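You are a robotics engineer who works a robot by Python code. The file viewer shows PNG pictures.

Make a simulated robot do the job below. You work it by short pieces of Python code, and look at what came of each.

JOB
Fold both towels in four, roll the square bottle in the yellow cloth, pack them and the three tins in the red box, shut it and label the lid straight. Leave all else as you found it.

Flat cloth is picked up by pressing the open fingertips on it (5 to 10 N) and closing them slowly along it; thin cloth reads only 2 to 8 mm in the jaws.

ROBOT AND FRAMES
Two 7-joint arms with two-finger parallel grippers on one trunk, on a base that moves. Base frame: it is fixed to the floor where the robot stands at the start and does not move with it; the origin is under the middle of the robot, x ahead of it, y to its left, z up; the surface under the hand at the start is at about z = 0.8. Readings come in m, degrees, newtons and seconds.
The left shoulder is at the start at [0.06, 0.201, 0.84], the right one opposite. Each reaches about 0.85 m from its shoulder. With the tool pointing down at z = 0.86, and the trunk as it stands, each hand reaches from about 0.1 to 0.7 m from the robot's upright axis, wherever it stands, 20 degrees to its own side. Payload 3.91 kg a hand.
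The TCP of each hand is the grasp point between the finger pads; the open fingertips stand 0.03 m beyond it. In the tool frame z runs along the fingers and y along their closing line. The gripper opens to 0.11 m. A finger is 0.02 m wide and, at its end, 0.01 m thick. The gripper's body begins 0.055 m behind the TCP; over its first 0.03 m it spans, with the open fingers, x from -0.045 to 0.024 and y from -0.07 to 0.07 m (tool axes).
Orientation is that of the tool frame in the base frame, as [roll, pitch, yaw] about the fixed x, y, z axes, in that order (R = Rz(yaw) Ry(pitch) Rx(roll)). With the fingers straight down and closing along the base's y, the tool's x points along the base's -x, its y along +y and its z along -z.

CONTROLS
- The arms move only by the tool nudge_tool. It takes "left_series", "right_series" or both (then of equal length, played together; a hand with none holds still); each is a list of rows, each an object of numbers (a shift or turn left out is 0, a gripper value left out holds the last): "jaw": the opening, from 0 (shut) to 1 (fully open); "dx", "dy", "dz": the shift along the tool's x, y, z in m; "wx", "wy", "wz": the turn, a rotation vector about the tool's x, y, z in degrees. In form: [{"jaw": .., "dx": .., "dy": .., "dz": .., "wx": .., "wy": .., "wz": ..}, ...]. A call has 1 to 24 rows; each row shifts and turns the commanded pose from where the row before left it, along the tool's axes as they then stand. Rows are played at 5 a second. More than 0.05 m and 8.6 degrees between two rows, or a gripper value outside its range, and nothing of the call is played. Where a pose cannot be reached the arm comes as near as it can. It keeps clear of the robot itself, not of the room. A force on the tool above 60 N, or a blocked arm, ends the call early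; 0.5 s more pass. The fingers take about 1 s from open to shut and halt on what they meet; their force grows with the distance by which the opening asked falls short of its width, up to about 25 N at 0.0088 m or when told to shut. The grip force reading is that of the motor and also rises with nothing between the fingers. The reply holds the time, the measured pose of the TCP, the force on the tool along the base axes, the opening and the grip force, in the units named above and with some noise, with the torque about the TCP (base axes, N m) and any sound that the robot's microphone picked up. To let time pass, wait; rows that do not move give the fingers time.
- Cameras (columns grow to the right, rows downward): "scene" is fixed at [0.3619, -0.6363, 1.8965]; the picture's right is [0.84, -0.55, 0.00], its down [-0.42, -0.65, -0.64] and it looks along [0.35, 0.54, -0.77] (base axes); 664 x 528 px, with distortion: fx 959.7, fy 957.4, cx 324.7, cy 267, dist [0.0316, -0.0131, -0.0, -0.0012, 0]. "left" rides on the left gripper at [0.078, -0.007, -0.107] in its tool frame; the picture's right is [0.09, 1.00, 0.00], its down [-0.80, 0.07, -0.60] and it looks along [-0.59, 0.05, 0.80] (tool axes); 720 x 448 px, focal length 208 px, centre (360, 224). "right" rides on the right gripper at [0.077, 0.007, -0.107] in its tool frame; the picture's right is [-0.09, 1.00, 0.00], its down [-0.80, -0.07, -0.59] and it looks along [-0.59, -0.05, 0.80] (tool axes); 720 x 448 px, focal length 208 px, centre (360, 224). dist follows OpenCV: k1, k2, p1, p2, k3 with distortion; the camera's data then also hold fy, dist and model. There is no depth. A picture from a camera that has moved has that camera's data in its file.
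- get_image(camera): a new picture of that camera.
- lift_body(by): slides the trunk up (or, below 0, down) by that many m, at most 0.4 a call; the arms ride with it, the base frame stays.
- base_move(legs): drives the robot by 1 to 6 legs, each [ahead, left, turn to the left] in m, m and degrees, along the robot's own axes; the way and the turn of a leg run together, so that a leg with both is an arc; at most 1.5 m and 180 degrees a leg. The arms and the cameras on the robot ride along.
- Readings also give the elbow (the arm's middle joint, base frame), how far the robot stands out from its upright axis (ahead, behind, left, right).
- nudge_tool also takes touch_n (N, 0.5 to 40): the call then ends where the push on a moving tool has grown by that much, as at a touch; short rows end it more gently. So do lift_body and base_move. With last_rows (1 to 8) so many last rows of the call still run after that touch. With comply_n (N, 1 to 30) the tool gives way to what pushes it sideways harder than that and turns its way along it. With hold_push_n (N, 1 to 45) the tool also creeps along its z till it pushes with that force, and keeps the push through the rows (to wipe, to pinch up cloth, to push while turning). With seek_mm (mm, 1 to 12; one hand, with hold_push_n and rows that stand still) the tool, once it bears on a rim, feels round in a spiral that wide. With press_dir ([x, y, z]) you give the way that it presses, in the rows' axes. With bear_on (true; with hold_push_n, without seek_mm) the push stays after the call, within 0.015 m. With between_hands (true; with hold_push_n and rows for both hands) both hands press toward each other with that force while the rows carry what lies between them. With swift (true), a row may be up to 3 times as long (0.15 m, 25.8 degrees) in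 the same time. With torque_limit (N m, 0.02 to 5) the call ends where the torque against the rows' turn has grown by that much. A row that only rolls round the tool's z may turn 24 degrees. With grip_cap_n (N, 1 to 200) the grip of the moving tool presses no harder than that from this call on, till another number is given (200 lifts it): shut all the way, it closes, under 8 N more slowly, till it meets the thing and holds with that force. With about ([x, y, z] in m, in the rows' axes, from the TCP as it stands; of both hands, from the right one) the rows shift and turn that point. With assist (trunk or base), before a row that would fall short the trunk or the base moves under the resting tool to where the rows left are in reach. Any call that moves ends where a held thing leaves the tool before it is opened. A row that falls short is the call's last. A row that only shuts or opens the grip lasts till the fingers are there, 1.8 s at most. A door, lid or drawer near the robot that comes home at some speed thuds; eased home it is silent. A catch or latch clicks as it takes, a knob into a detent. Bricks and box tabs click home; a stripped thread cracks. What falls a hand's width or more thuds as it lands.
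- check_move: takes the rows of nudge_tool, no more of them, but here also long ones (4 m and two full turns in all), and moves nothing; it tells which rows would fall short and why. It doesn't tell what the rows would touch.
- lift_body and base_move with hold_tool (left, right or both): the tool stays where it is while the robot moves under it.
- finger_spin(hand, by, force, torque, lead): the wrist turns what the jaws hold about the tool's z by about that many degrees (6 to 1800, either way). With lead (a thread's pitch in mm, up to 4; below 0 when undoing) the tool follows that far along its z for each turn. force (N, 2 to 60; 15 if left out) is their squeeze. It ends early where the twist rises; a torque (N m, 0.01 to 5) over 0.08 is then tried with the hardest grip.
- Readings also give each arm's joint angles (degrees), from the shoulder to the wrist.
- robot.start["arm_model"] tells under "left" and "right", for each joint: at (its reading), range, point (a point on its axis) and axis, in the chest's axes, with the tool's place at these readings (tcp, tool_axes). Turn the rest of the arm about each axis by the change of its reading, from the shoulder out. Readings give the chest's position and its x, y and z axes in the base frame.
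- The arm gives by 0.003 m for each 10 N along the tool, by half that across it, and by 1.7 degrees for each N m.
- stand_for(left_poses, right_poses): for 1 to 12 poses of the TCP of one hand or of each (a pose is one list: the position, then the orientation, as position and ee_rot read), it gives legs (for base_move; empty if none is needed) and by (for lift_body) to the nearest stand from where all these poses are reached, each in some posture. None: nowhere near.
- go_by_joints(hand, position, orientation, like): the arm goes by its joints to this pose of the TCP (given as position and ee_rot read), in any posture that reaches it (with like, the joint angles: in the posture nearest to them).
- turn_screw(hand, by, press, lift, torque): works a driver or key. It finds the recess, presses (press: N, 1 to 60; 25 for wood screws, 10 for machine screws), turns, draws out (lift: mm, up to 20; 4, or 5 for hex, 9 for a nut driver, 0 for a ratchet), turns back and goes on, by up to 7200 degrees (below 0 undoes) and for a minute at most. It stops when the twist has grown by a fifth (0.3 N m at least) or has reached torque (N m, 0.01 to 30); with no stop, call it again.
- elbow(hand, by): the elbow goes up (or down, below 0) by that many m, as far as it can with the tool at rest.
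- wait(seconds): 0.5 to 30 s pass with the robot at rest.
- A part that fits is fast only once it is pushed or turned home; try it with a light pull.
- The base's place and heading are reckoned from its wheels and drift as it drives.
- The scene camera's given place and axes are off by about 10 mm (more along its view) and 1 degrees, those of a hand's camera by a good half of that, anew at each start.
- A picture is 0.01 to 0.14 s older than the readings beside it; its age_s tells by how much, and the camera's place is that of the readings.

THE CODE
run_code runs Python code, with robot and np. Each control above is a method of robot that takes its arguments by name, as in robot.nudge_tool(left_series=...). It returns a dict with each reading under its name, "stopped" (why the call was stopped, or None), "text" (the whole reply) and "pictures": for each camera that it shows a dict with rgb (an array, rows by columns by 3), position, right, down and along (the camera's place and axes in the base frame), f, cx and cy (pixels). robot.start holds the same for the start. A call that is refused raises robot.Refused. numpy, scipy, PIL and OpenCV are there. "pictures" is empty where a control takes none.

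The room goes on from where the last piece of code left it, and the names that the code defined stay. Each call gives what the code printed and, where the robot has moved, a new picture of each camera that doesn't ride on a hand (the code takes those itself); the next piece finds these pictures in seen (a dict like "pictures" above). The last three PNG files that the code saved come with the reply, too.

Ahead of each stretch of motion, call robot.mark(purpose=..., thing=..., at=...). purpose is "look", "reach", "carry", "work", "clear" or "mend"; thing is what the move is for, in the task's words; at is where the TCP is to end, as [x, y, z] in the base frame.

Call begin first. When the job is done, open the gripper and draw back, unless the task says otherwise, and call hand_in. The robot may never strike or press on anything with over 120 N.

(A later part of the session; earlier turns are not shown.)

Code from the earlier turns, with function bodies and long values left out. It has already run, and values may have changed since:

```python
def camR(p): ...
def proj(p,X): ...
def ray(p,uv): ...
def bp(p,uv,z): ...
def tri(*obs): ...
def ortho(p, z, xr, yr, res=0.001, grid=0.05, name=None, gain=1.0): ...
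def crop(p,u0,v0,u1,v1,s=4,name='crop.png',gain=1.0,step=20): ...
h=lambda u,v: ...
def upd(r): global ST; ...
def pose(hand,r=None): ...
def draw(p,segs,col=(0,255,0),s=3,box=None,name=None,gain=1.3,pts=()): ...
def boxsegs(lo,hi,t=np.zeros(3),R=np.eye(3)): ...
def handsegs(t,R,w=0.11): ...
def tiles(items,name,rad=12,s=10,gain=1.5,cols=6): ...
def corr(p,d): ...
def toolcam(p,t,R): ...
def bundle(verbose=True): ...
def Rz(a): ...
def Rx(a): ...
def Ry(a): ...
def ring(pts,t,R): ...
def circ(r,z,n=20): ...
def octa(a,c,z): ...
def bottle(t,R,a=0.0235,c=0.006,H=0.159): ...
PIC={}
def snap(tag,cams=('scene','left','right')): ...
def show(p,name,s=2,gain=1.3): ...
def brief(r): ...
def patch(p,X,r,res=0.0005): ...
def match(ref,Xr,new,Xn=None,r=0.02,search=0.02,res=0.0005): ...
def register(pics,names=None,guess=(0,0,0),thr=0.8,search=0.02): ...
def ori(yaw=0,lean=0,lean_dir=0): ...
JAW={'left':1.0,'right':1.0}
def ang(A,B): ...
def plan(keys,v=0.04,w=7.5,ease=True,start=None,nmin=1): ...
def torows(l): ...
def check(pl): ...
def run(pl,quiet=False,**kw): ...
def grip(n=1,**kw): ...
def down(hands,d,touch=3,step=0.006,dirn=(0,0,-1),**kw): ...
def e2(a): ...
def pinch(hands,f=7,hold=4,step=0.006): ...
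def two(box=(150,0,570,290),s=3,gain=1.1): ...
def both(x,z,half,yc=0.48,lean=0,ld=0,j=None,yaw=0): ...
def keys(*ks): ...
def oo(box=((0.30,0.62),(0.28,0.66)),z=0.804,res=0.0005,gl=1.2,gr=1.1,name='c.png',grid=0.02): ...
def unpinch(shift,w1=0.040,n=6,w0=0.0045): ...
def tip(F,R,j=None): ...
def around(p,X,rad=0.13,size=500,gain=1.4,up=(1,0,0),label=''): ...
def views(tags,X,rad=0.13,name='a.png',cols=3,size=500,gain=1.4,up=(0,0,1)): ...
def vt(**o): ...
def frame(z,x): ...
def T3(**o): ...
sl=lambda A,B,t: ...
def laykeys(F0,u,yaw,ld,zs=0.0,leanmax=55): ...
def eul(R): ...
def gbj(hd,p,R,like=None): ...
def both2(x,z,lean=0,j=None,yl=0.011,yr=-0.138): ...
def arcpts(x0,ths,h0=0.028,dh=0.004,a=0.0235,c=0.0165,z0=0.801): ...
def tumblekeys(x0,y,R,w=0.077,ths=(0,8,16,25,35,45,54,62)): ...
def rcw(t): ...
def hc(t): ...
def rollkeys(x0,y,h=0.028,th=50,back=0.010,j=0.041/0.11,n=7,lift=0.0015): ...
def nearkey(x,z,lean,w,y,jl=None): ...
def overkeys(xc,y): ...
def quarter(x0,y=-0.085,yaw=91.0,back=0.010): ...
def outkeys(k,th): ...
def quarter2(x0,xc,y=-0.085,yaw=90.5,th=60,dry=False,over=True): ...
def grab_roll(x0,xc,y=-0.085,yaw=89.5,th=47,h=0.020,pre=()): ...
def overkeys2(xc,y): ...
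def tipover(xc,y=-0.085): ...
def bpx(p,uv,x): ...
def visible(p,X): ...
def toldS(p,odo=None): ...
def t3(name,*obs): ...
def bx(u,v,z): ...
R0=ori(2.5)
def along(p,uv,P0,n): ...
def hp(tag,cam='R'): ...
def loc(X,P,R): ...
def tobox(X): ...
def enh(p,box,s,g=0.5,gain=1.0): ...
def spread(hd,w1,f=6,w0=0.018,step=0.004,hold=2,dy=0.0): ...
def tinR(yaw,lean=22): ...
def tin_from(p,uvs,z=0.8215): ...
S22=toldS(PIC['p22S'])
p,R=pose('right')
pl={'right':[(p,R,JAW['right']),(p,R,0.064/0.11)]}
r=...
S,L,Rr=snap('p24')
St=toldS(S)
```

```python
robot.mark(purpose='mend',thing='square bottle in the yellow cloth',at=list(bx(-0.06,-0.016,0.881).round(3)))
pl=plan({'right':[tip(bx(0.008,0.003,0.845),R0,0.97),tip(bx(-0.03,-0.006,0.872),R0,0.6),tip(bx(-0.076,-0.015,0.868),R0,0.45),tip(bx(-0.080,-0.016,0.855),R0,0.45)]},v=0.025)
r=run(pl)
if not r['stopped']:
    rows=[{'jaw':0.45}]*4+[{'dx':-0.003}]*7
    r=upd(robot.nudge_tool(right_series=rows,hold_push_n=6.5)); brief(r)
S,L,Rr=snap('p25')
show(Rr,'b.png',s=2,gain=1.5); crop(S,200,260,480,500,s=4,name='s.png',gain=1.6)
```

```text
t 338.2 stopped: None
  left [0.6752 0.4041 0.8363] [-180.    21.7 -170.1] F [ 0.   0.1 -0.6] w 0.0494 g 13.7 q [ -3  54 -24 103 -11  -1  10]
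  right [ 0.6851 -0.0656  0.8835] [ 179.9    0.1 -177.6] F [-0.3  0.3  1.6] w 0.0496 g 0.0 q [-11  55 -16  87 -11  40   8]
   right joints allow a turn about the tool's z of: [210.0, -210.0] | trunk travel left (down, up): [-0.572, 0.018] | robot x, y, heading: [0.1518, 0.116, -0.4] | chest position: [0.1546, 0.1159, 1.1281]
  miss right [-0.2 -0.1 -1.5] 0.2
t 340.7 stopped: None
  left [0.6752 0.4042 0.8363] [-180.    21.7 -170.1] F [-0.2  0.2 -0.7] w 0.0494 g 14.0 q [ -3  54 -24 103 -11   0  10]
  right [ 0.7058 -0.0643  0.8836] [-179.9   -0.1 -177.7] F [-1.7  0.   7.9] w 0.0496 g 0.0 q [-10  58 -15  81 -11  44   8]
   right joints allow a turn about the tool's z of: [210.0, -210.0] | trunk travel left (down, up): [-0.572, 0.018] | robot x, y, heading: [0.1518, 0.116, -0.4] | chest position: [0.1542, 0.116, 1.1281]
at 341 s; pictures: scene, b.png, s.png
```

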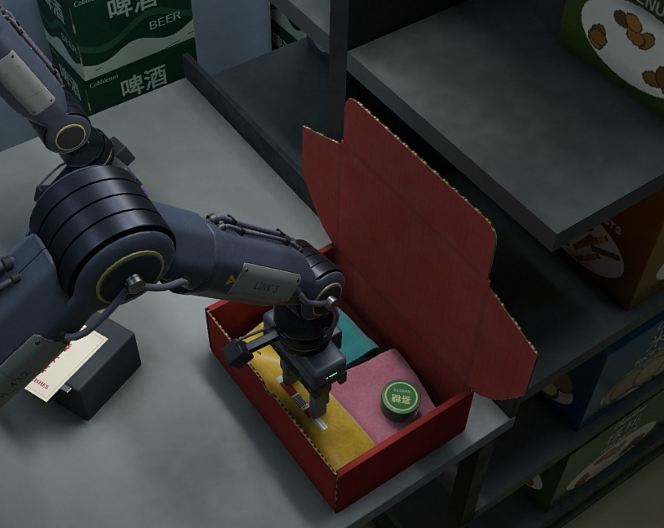

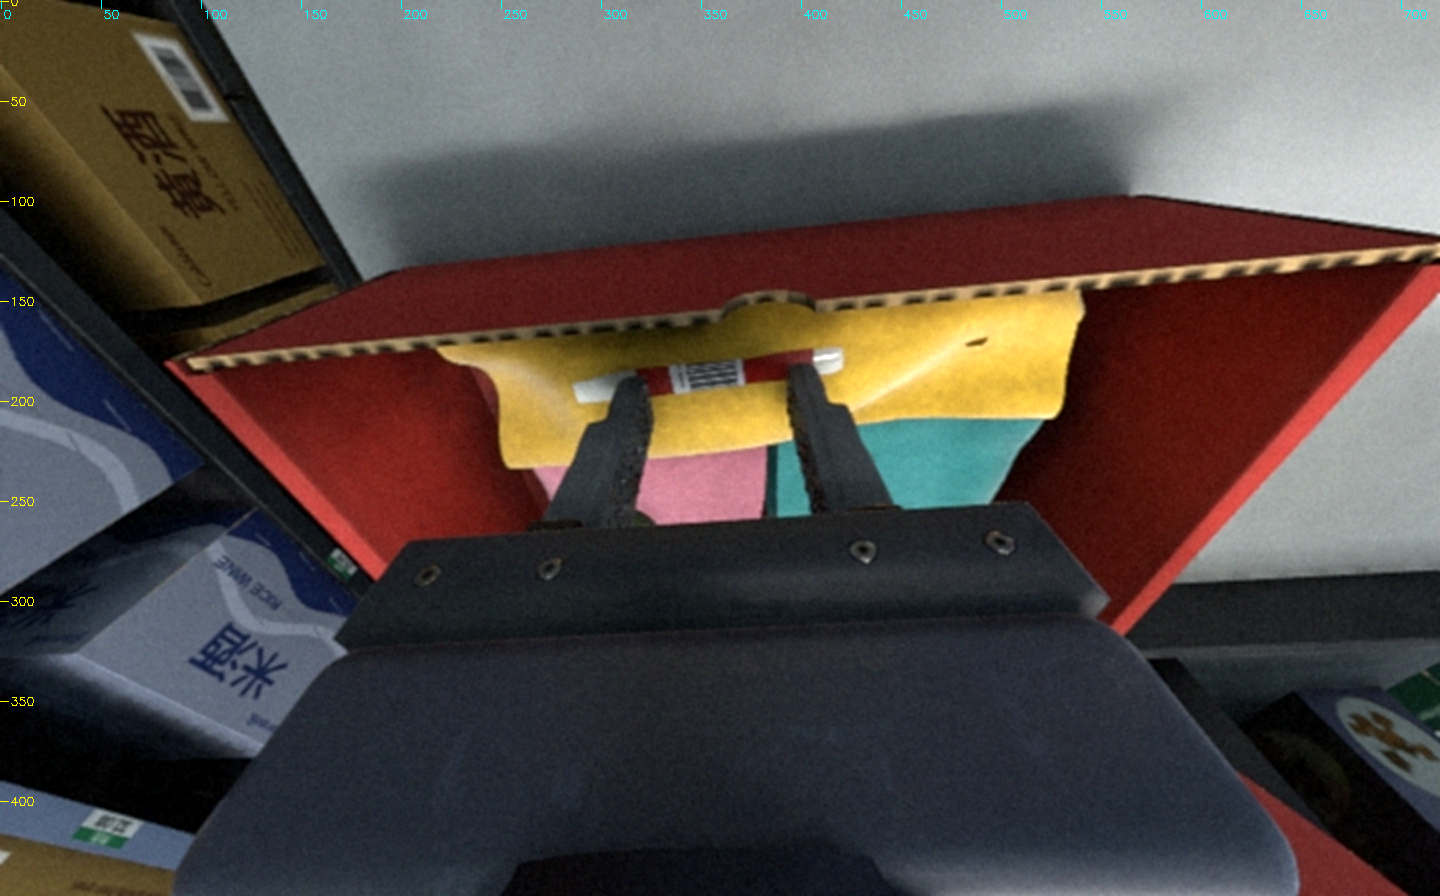

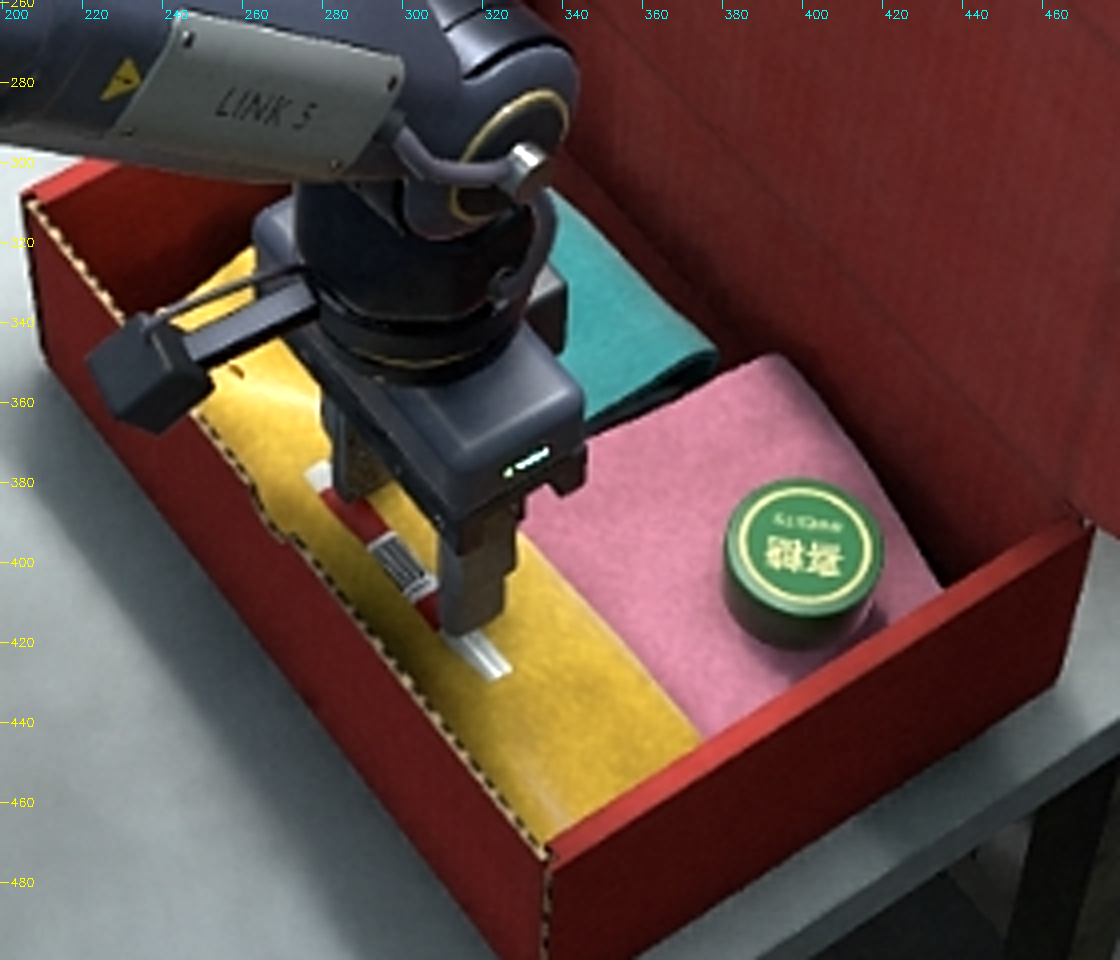

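```python
St=toldS(S)
crop(Rr,270,150,440,230,s=8,name='b.png',gain=1.5,step=10); crop(S,265,365,340,440,s=12,name='s.png',gain=1.6,step=5)
for n,ur,us in [('base near',(287,192),(323.5,429)),('base far',(289,201.5),(327.5,426)),('sh near',(420,173.5),(275.5,377)),('bar near',(334,183),(304,410.5)),('bar far',(373,192),(298.5,392.5))]:
    X,e=tri((Rr,np.array(ur,float)),(St,np.array(us,float))); print(n,tobox(X),np.round(e,1).tolist())
for uv in [(340,160.5),(420,154)]: print('wall inner top',tobox(bp(Rr,np.array(uv,float),0.891)))
```

```text
base near [-0.0658 -0.069   0.8489] [[0.2, 0.5], [-0.2, 0.3]]
base far [-0.0593 -0.0691  0.8508] [[-0.1, -0.2], [0.1, -0.1]]
sh near [-0.0723  0.029   0.8501] [[0.1, 0.2], [-0.1, 0.1]]
bar near [-0.07   -0.0327  0.8483] [[0.0, 0.1], [-0.0, 0.0]]
bar far [-0.059  -0.0048  0.8455] [[-0.2, -0.6], [0.2, -0.3]]
wall inner top [-0.1014 -0.0201  0.891 ]
wall inner top [-0.1009  0.0175  0.891 ]
at 341 s; pictures: b.png, s.png
```

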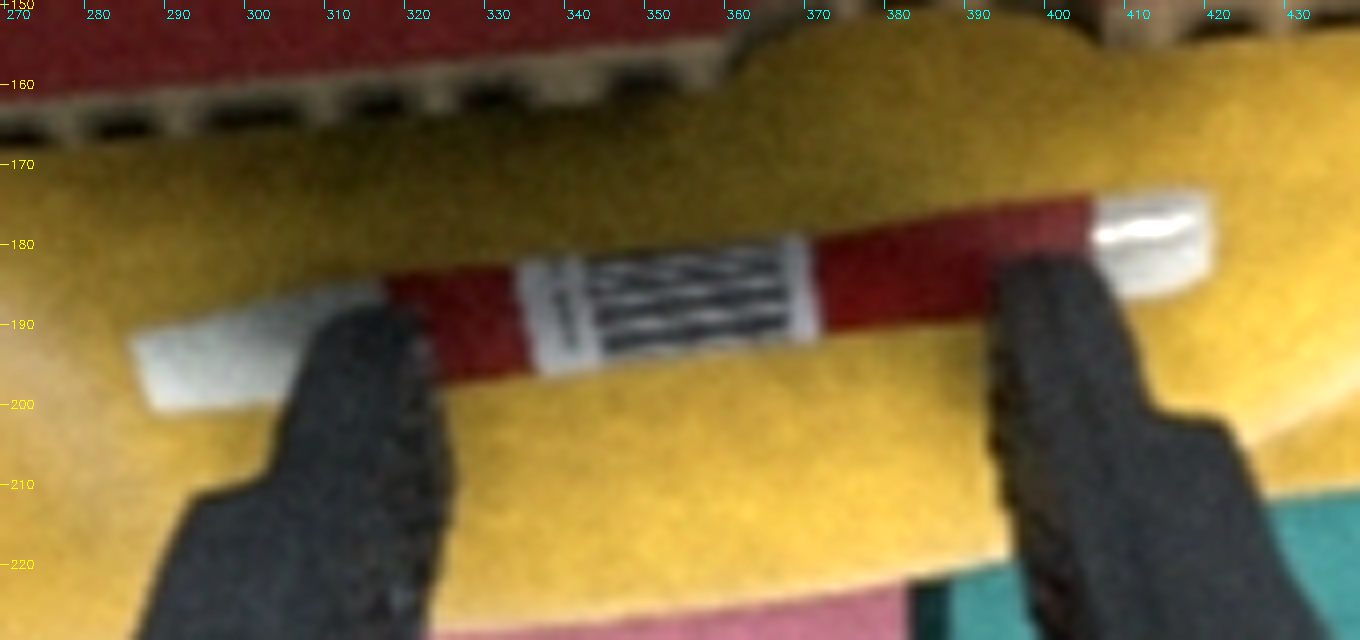

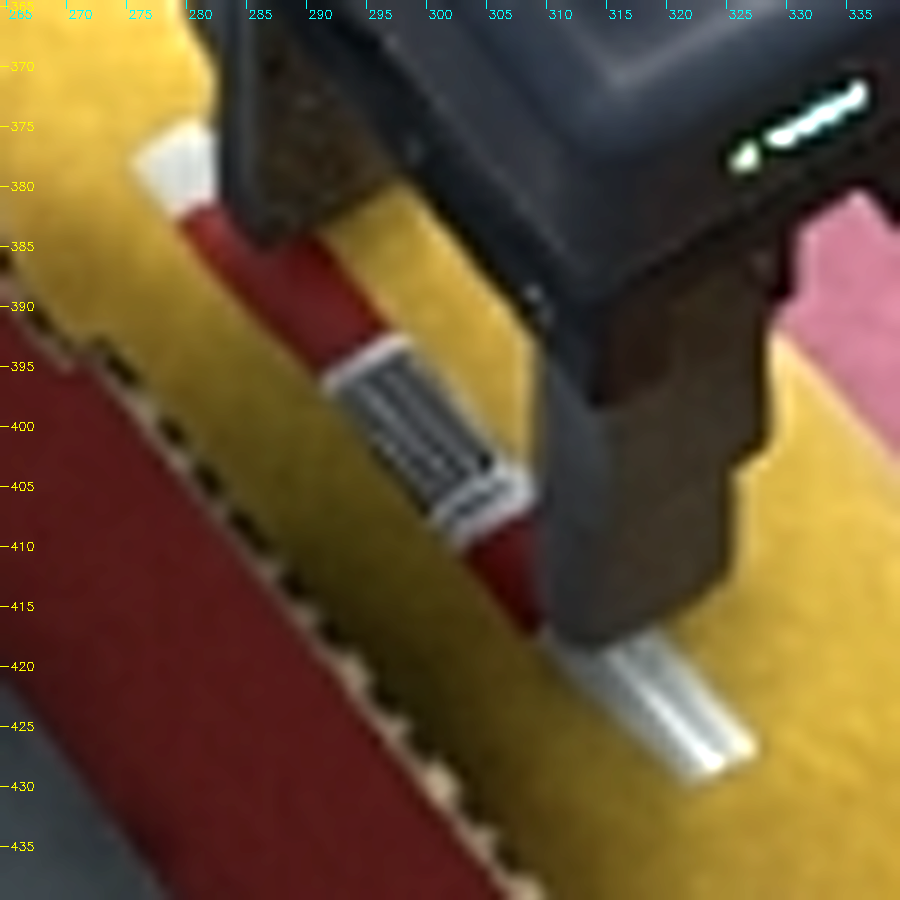

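```python
views(['OR','PR','QR','QL','RR','RL','SR','SL','TR'],np.array([0.45,-0.08,0.83]),rad=0.11,name='a.png',cols=3,size=450,gain=1.3)
views(['aS','aR','bR','cR','dR','eR'],np.array([0.48,-0.08,0.87]),rad=0.2,name='b.png',cols=3,size=450,gain=1.3)
```

```text
at 341 s; pictures: a.png, b.png
```

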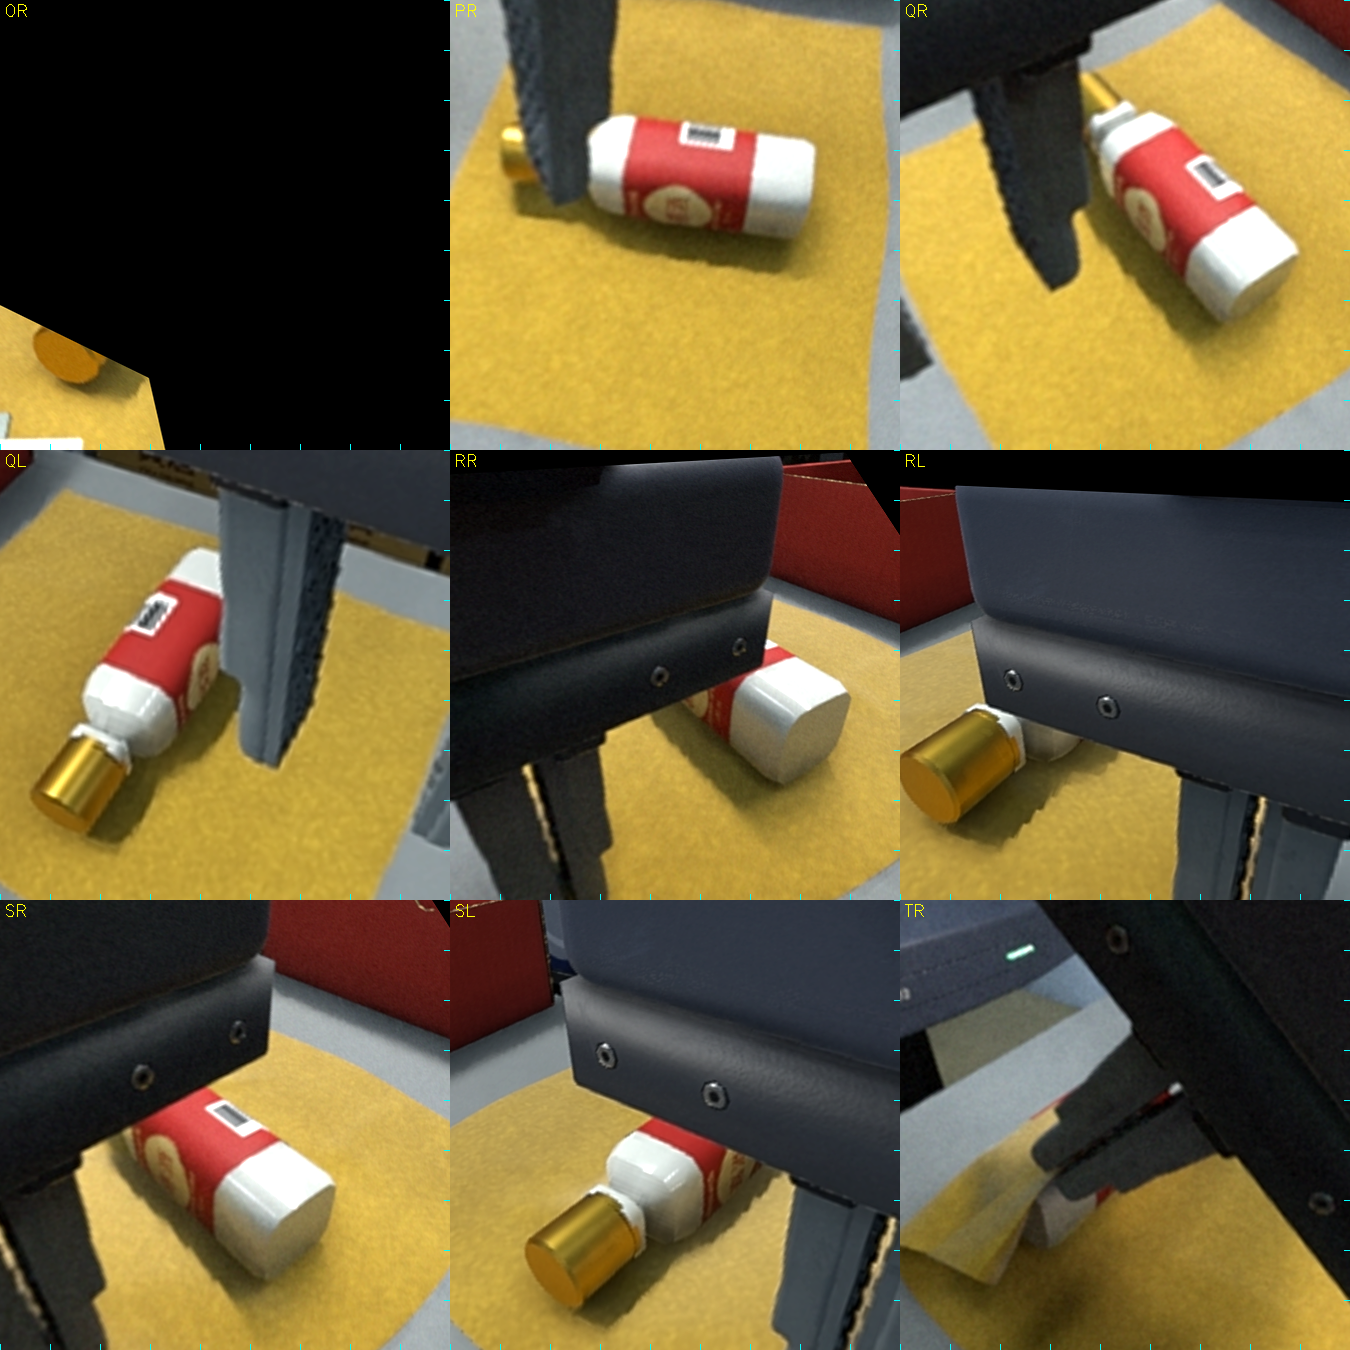

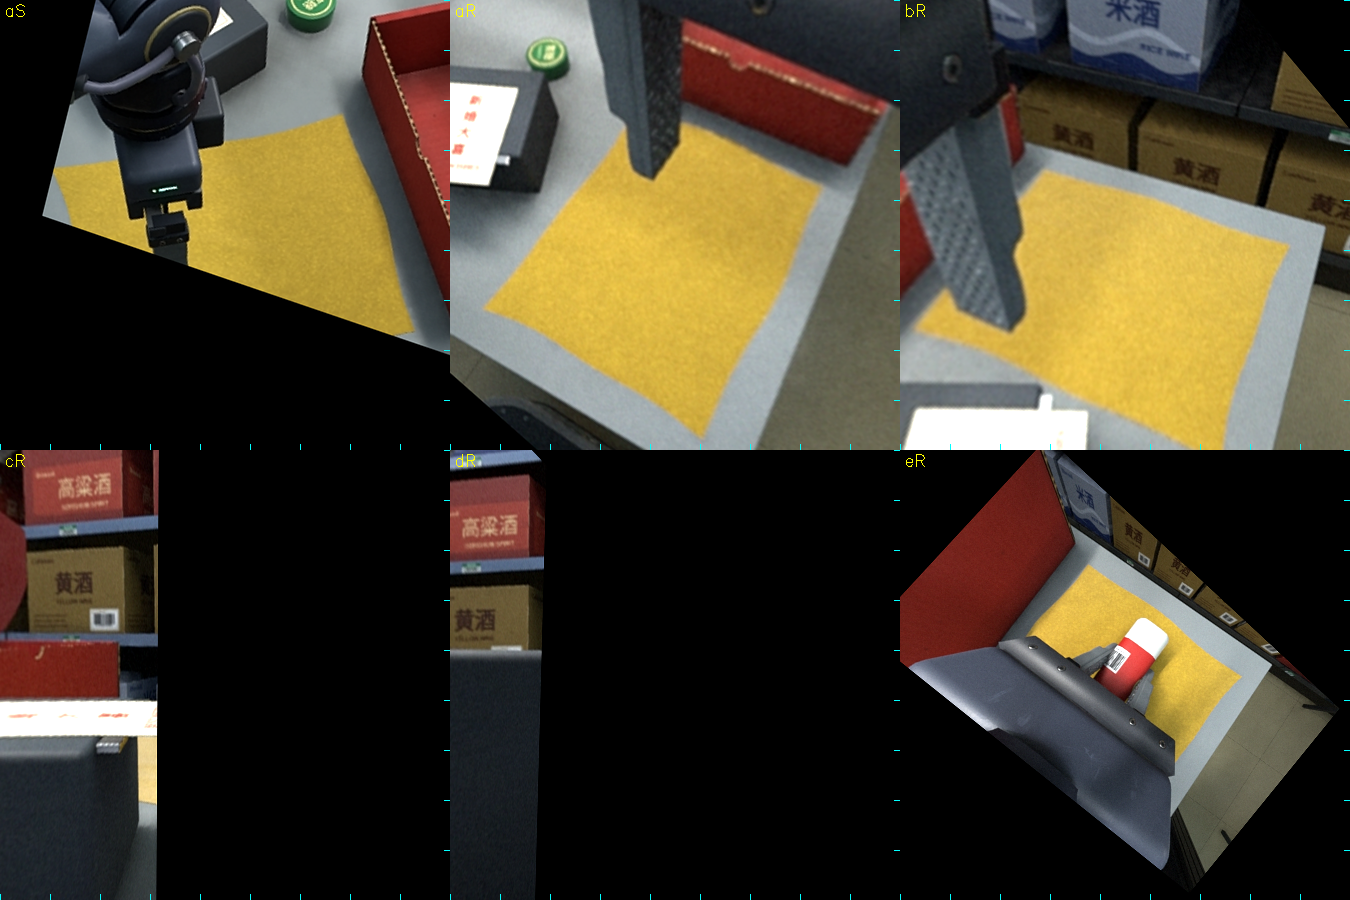

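```python
Rp=ori(2.5,8,182.5)
def farcorner(u,z,v=-0.017,R=Rp,j=0.42):
    F=bx(u,v,z)+R[:,0]*0.010
    return tip(F,R,j)
pl=plan({'right':[tip(bx(-0.059,-0.016,0.863),R0,0.44),farcorner(-0.0775,0.861)]},v=0.012,ease=False)
r=run(pl)
S,L,Rr=snap('p26')
crop(Rr,220,100,560,270,s=4,name='b.png',gain=1.5,step=20); crop(S,230,320,380,470,s=7,name='s.png',gain=1.6,step=10)
```

```text
t 341.9 stopped: None
  left [0.6752 0.4041 0.8365] [-180.    21.7 -170.1] F [-0.6 -0.1 -0.5] w 0.0494 g 13.9 q [ -3  54 -24 103 -11  -1  10]
  right [ 0.6821 -0.067   0.8902] [-180.    -7.6 -177.2] F [-0.2  0.2  0.4] w 0.0466 g 0.1 q [-10  57 -14  80 -10  52   6]
   right joints allow a turn about the tool's z of: [210.0, -210.0] | trunk travel left (down, up): [-0.572, 0.018] | robot x, y, heading: [0.1518, 0.116, -0.4] | chest position: [0.1547, 0.1158, 1.1281]
  miss right [ 0.  -0.4 -1.9] 0.5
at 342 s; pictures: scene, b.png, s.png
```

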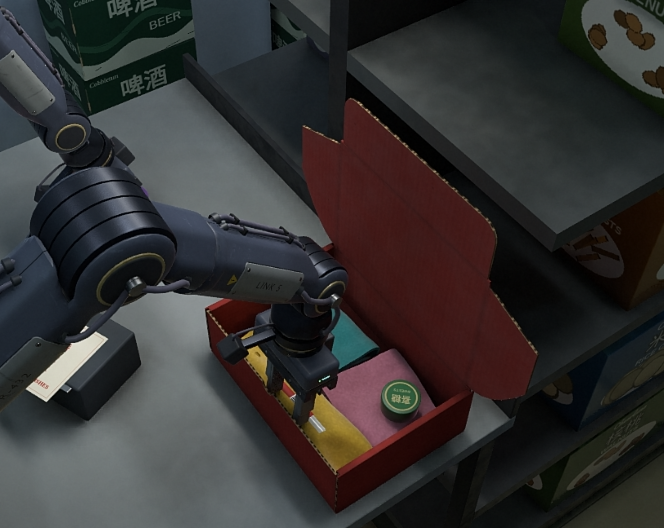

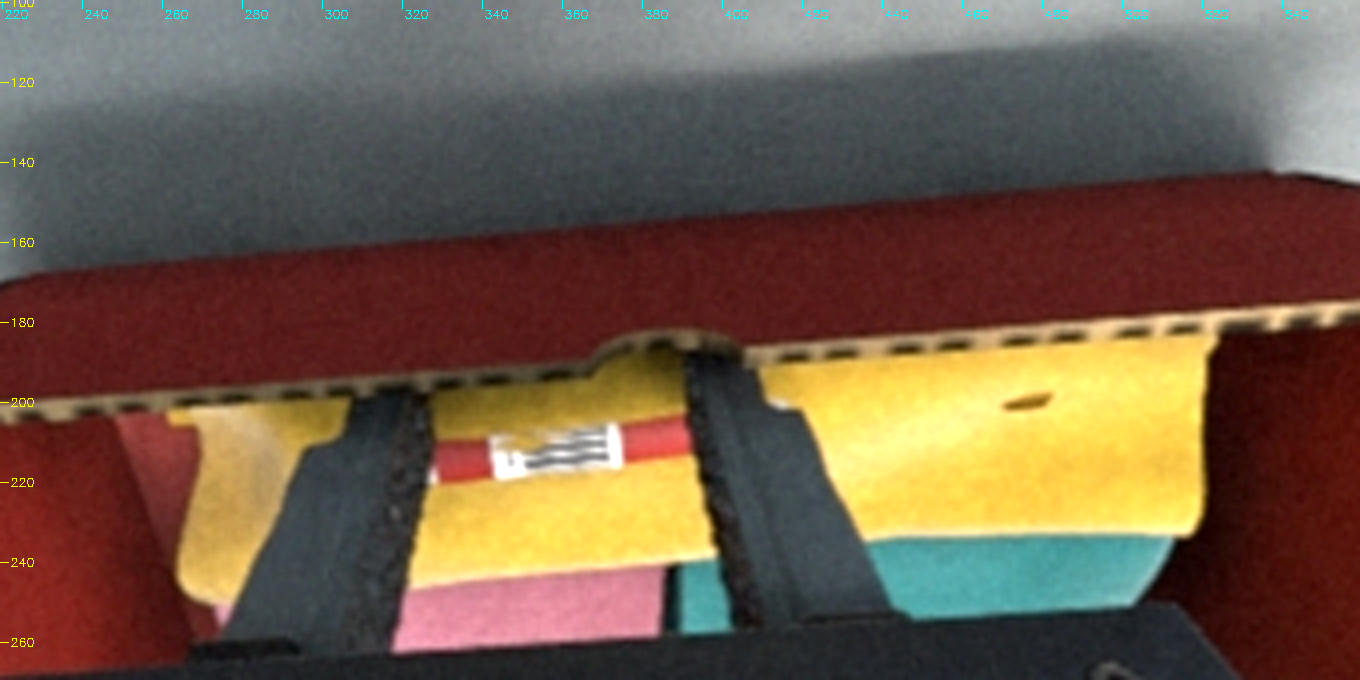

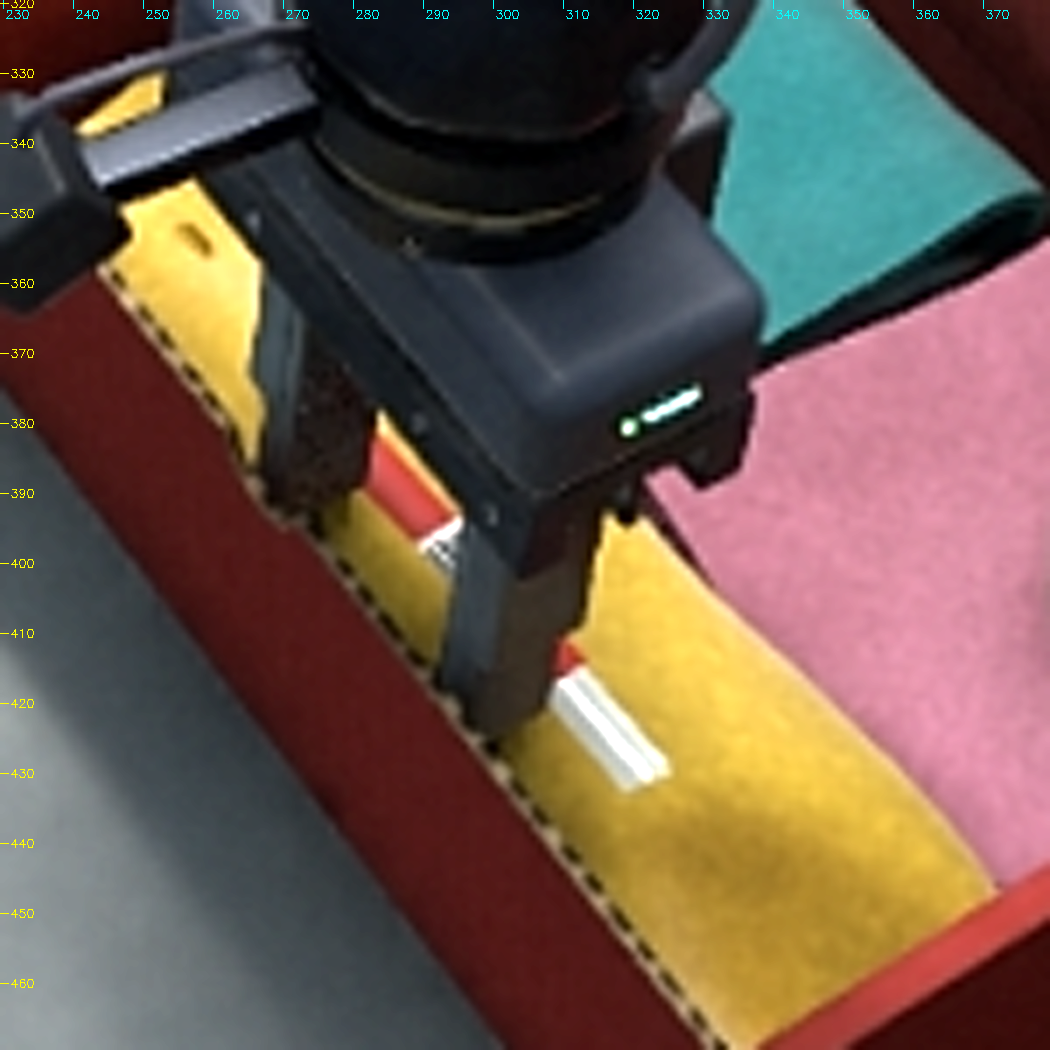

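```python
pl=plan({'right':[farcorner(-0.0788,0.853),farcorner(-0.0775,0.8492),farcorner(-0.072,0.8465),farcorner(-0.062,0.8452),farcorner(-0.051,0.8452)]},v=0.005,ease=False)
r=run(pl,touch_n=9)
S,L,Rr=snap('p27')
crop(Rr,220,100,560,270,s=4,name='b.png',gain=1.5,step=20); crop(S,230,320,380,470,s=7,name='s.png',gain=1.6,step=10)
```

```text
t 343.0 stopped: stopped in row 3 (right hand): the force on the tool changed by as much as was asked; the commanded pose now lies on the row's line, as far along as the tool got
  left [0.6753 0.4041 0.8363] [-180.    21.7 -170.1] F [-0.4 -0.1 -0.2] w 0.0494 g 14.2 q [ -3  54 -24 103 -11  -1  10]
  right [ 0.6805 -0.0663  0.884 ] [ 179.8   -7.6 -177.7] F [-0.4  0.   3.5] w 0.0466 g 0.1 q [-10  58 -14  81 -10  51   7]
   right joints allow a turn about the tool's z of: [210.0, -210.0] | trunk travel left (down, up): [-0.572, 0.018] | robot x, y, heading: [0.1518, 0.116, -0.4] | chest position: [0.1545, 0.1159, 1.128] | stopped in row 3 (right hand): the force on the tool changed by as much as was asked; the commanded pose now lies on the row's line, as far along as the tool got
  miss right [-28.1  -0.8   7.7] 0.5
at 343 s; pictures: scene, b.png, s.png
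```

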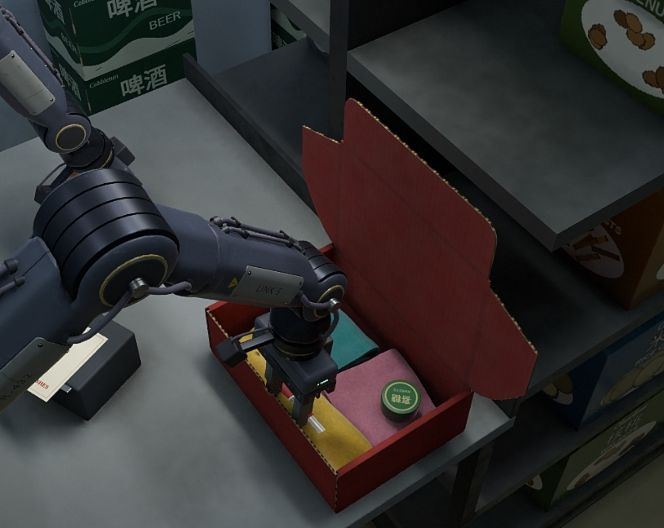

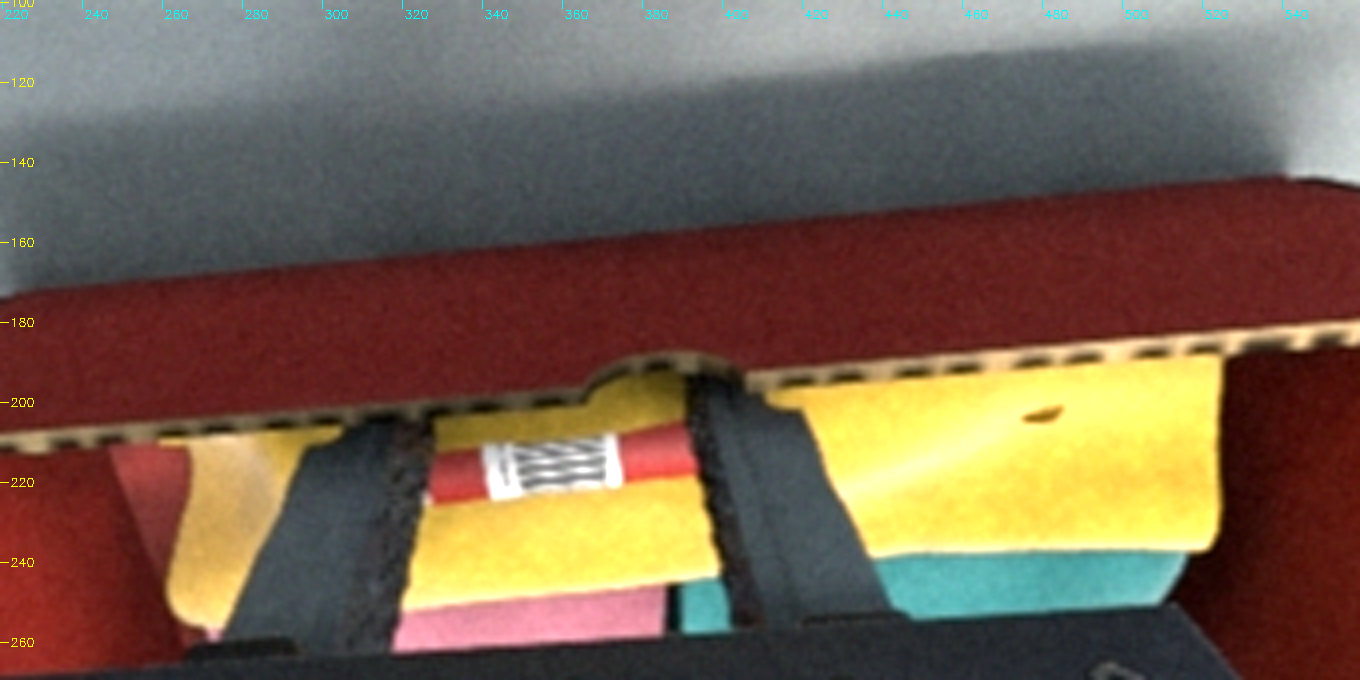

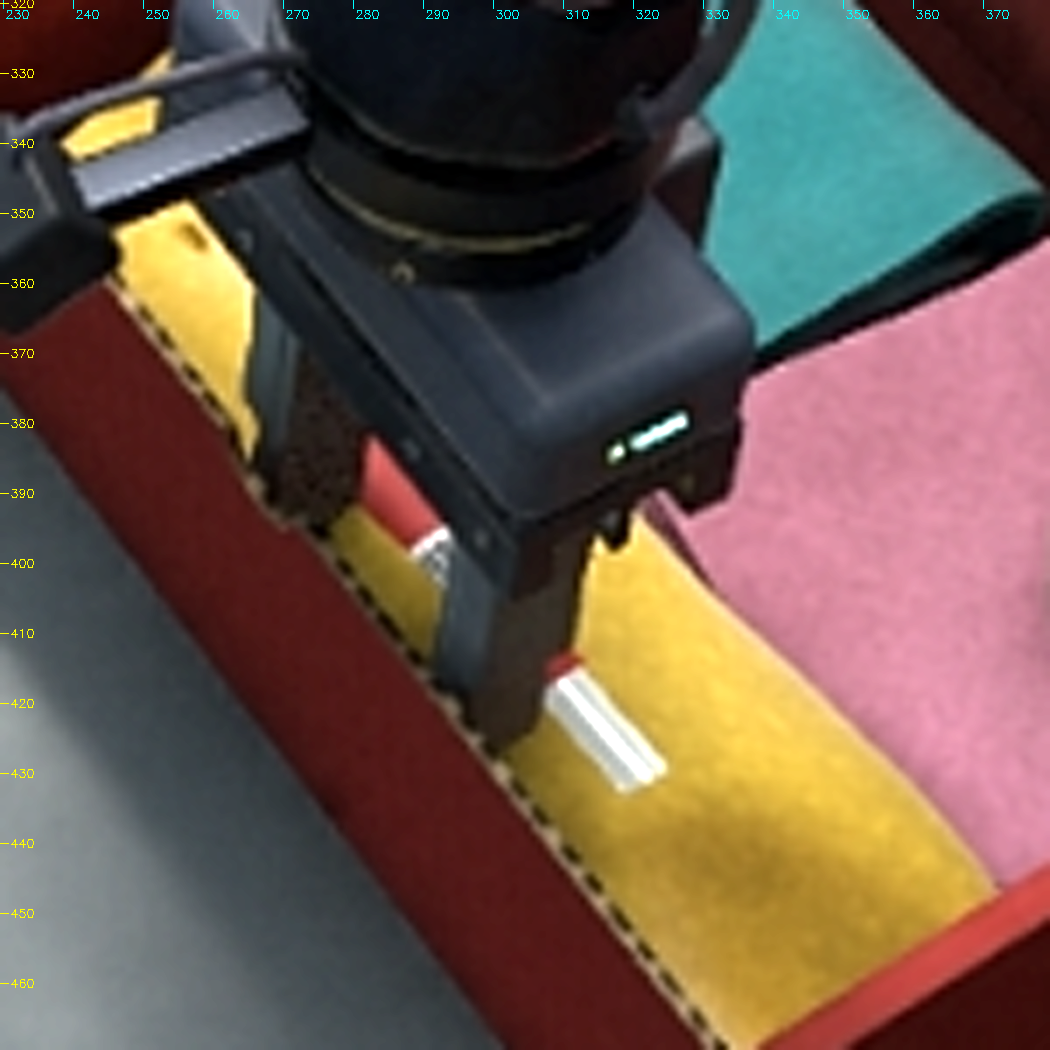

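```python
def nk(u,z,lean,w,v=-0.012,jl=None):
    R=ori(92.5,lean,182.5); F=bx(u,v,z)-R[:,1]*w/2
    return tip(F,R,(jl or w)/0.11)
pl=plan({'right':[tip(bx(-0.075,-0.016,0.868),ori(8,6,182.5),0.44),tip(bx(-0.052,-0.014,0.872),ori(50,3,182.5),0.5),nk(-0.0875,0.872,8,0.070),nk(-0.0885,0.856,10,0.074)]},v=0.02,w=8.2)
r=check(pl); r=run(pl,quiet=True)
if not r['stopped']: r=down(['right'],0.016,touch=2.5,step=0.003)
p,R=pose('right'); print('near edge',tobox(p+R[:,2]*0.03+R[:,1]*r['right_grip_width']/2))
S,L,Rr=snap('p28')
crop(Rr,220,0,500,280,s=4,name='b.png',gain=1.5,step=20); crop(S,230,320,380,470,s=7,name='s.png',gain=1.6,step=10)
```

```text
14 rows; check: every row is in reach
t 348.1 stopped: stopped in row 6 (right hand): the force on the tool changed by as much as was asked; the commanded pose now lies on the row's line, as far along as the tool got
  left [0.6753 0.4041 0.8363] [-180.    21.7 -170.1] F [-0.4 -0.2 -0.2] w 0.0494 g 14.5 q [ -3  54 -24 103 -11  -1  10]
  right [ 0.7175 -0.0603  0.8631] [169.5   0.  -87.4] F [-0.5  0.1  0.8] w 0.0722 g 0.4 q [  2  66   6  66 -29  63 -74]
   right joints allow a turn about the tool's z of: [290.0, -110.0] | trunk travel left (down, up): [-0.572, 0.018] | robot x, y, heading: [0.1518, 0.116, -0.4] | chest position: [0.1548, 0.1158, 1.1281] | stopped in row 6 (right hand): the force on the tool changed by as much as was asked; the commanded pose now lies on the row's line, as far along as the tool got
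  miss right [ 0.1 -0.1  2.9] 0.1
near edge [-0.0885 -0.0123  0.8402]
at 348 s; pictures: scene, b.png, s.png
```

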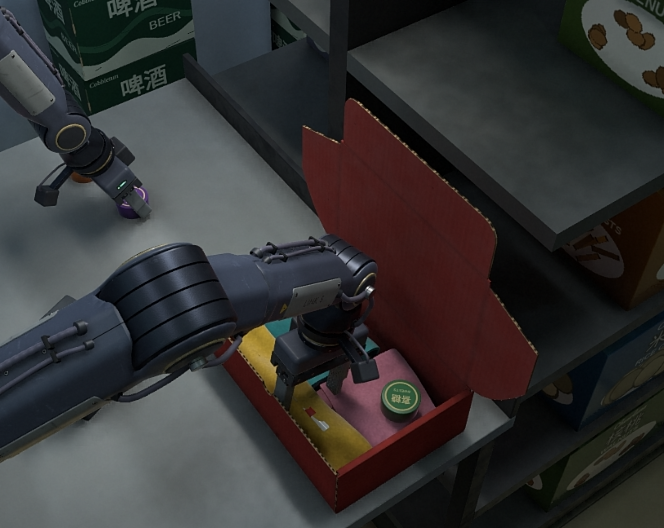

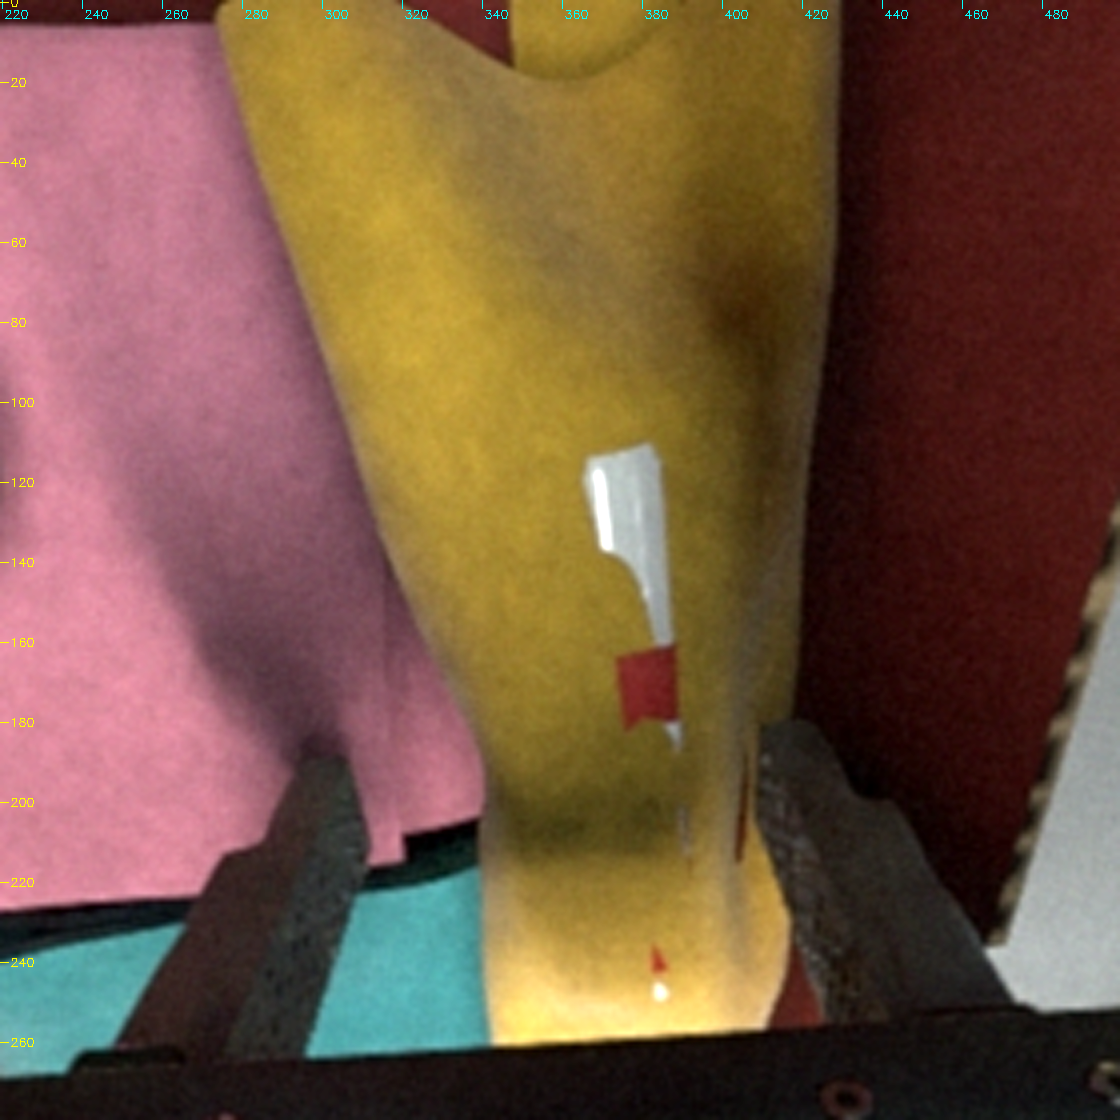

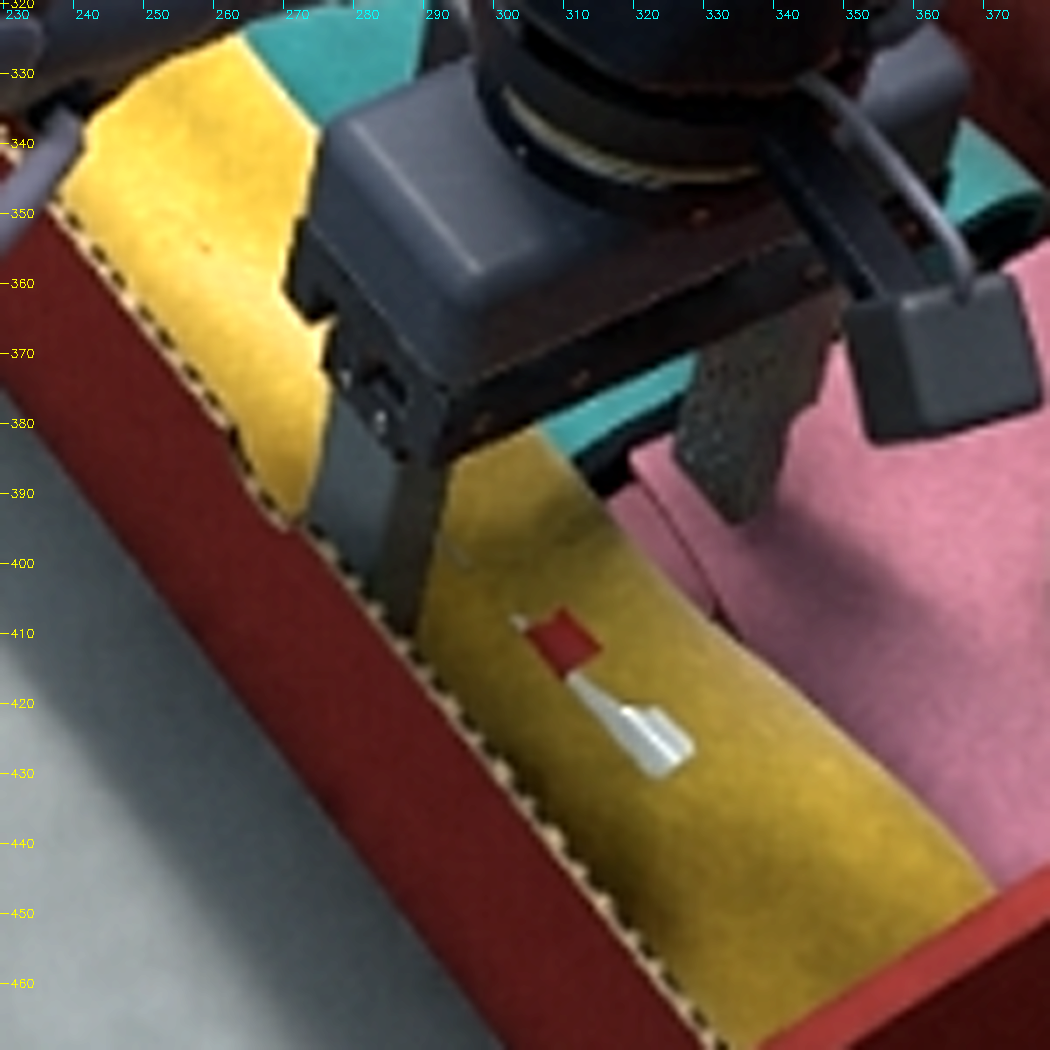

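```python
pl=plan({'right':[nk(-0.083,0.8422,9,0.074),nk(-0.077,0.8440,7,0.074),nk(-0.070,0.8448,5,0.074),nk(-0.065,0.8448,4,0.074)]},v=0.005,ease=False)
r=run(pl,touch_n=12)
p,R=pose('right'); print('near edge',tobox(p+R[:,2]*0.03+R[:,1]*r['right_grip_width']/2))
S,L,Rr=snap('p29')
crop(Rr,220,0,500,280,s=4,name='b.png',gain=1.5,step=20); crop(S,230,320,380,470,s=7,name='s.png',gain=1.6,step=10)
```

```text
t 349.5 stopped: None
  left [0.675  0.4042 0.8364] [-180.    21.7 -170.1] F [-0.7  0.  -0.2] w 0.0494 g 14.7 q [ -3  54 -24 103 -11   0  10]
  right [ 0.7386 -0.059   0.8754] [175.3  -0.1 -87.3] F [-3.6  0.1  7.4] w 0.073 g 1.8 q [  2  64   6  66 -30  59 -73]
   right joints allow a turn about the tool's z of: [290.0, -110.0] | trunk travel left (down, up): [-0.572, 0.018] | robot x, y, heading: [0.1518, 0.116, -0.4] | chest position: [0.154, 0.116, 1.1282]
  miss right [-0.5  0.1  3.3] 0.7
near edge [-0.0653 -0.012   0.8485]
at 350 s; pictures: scene, b.png, s.png
```

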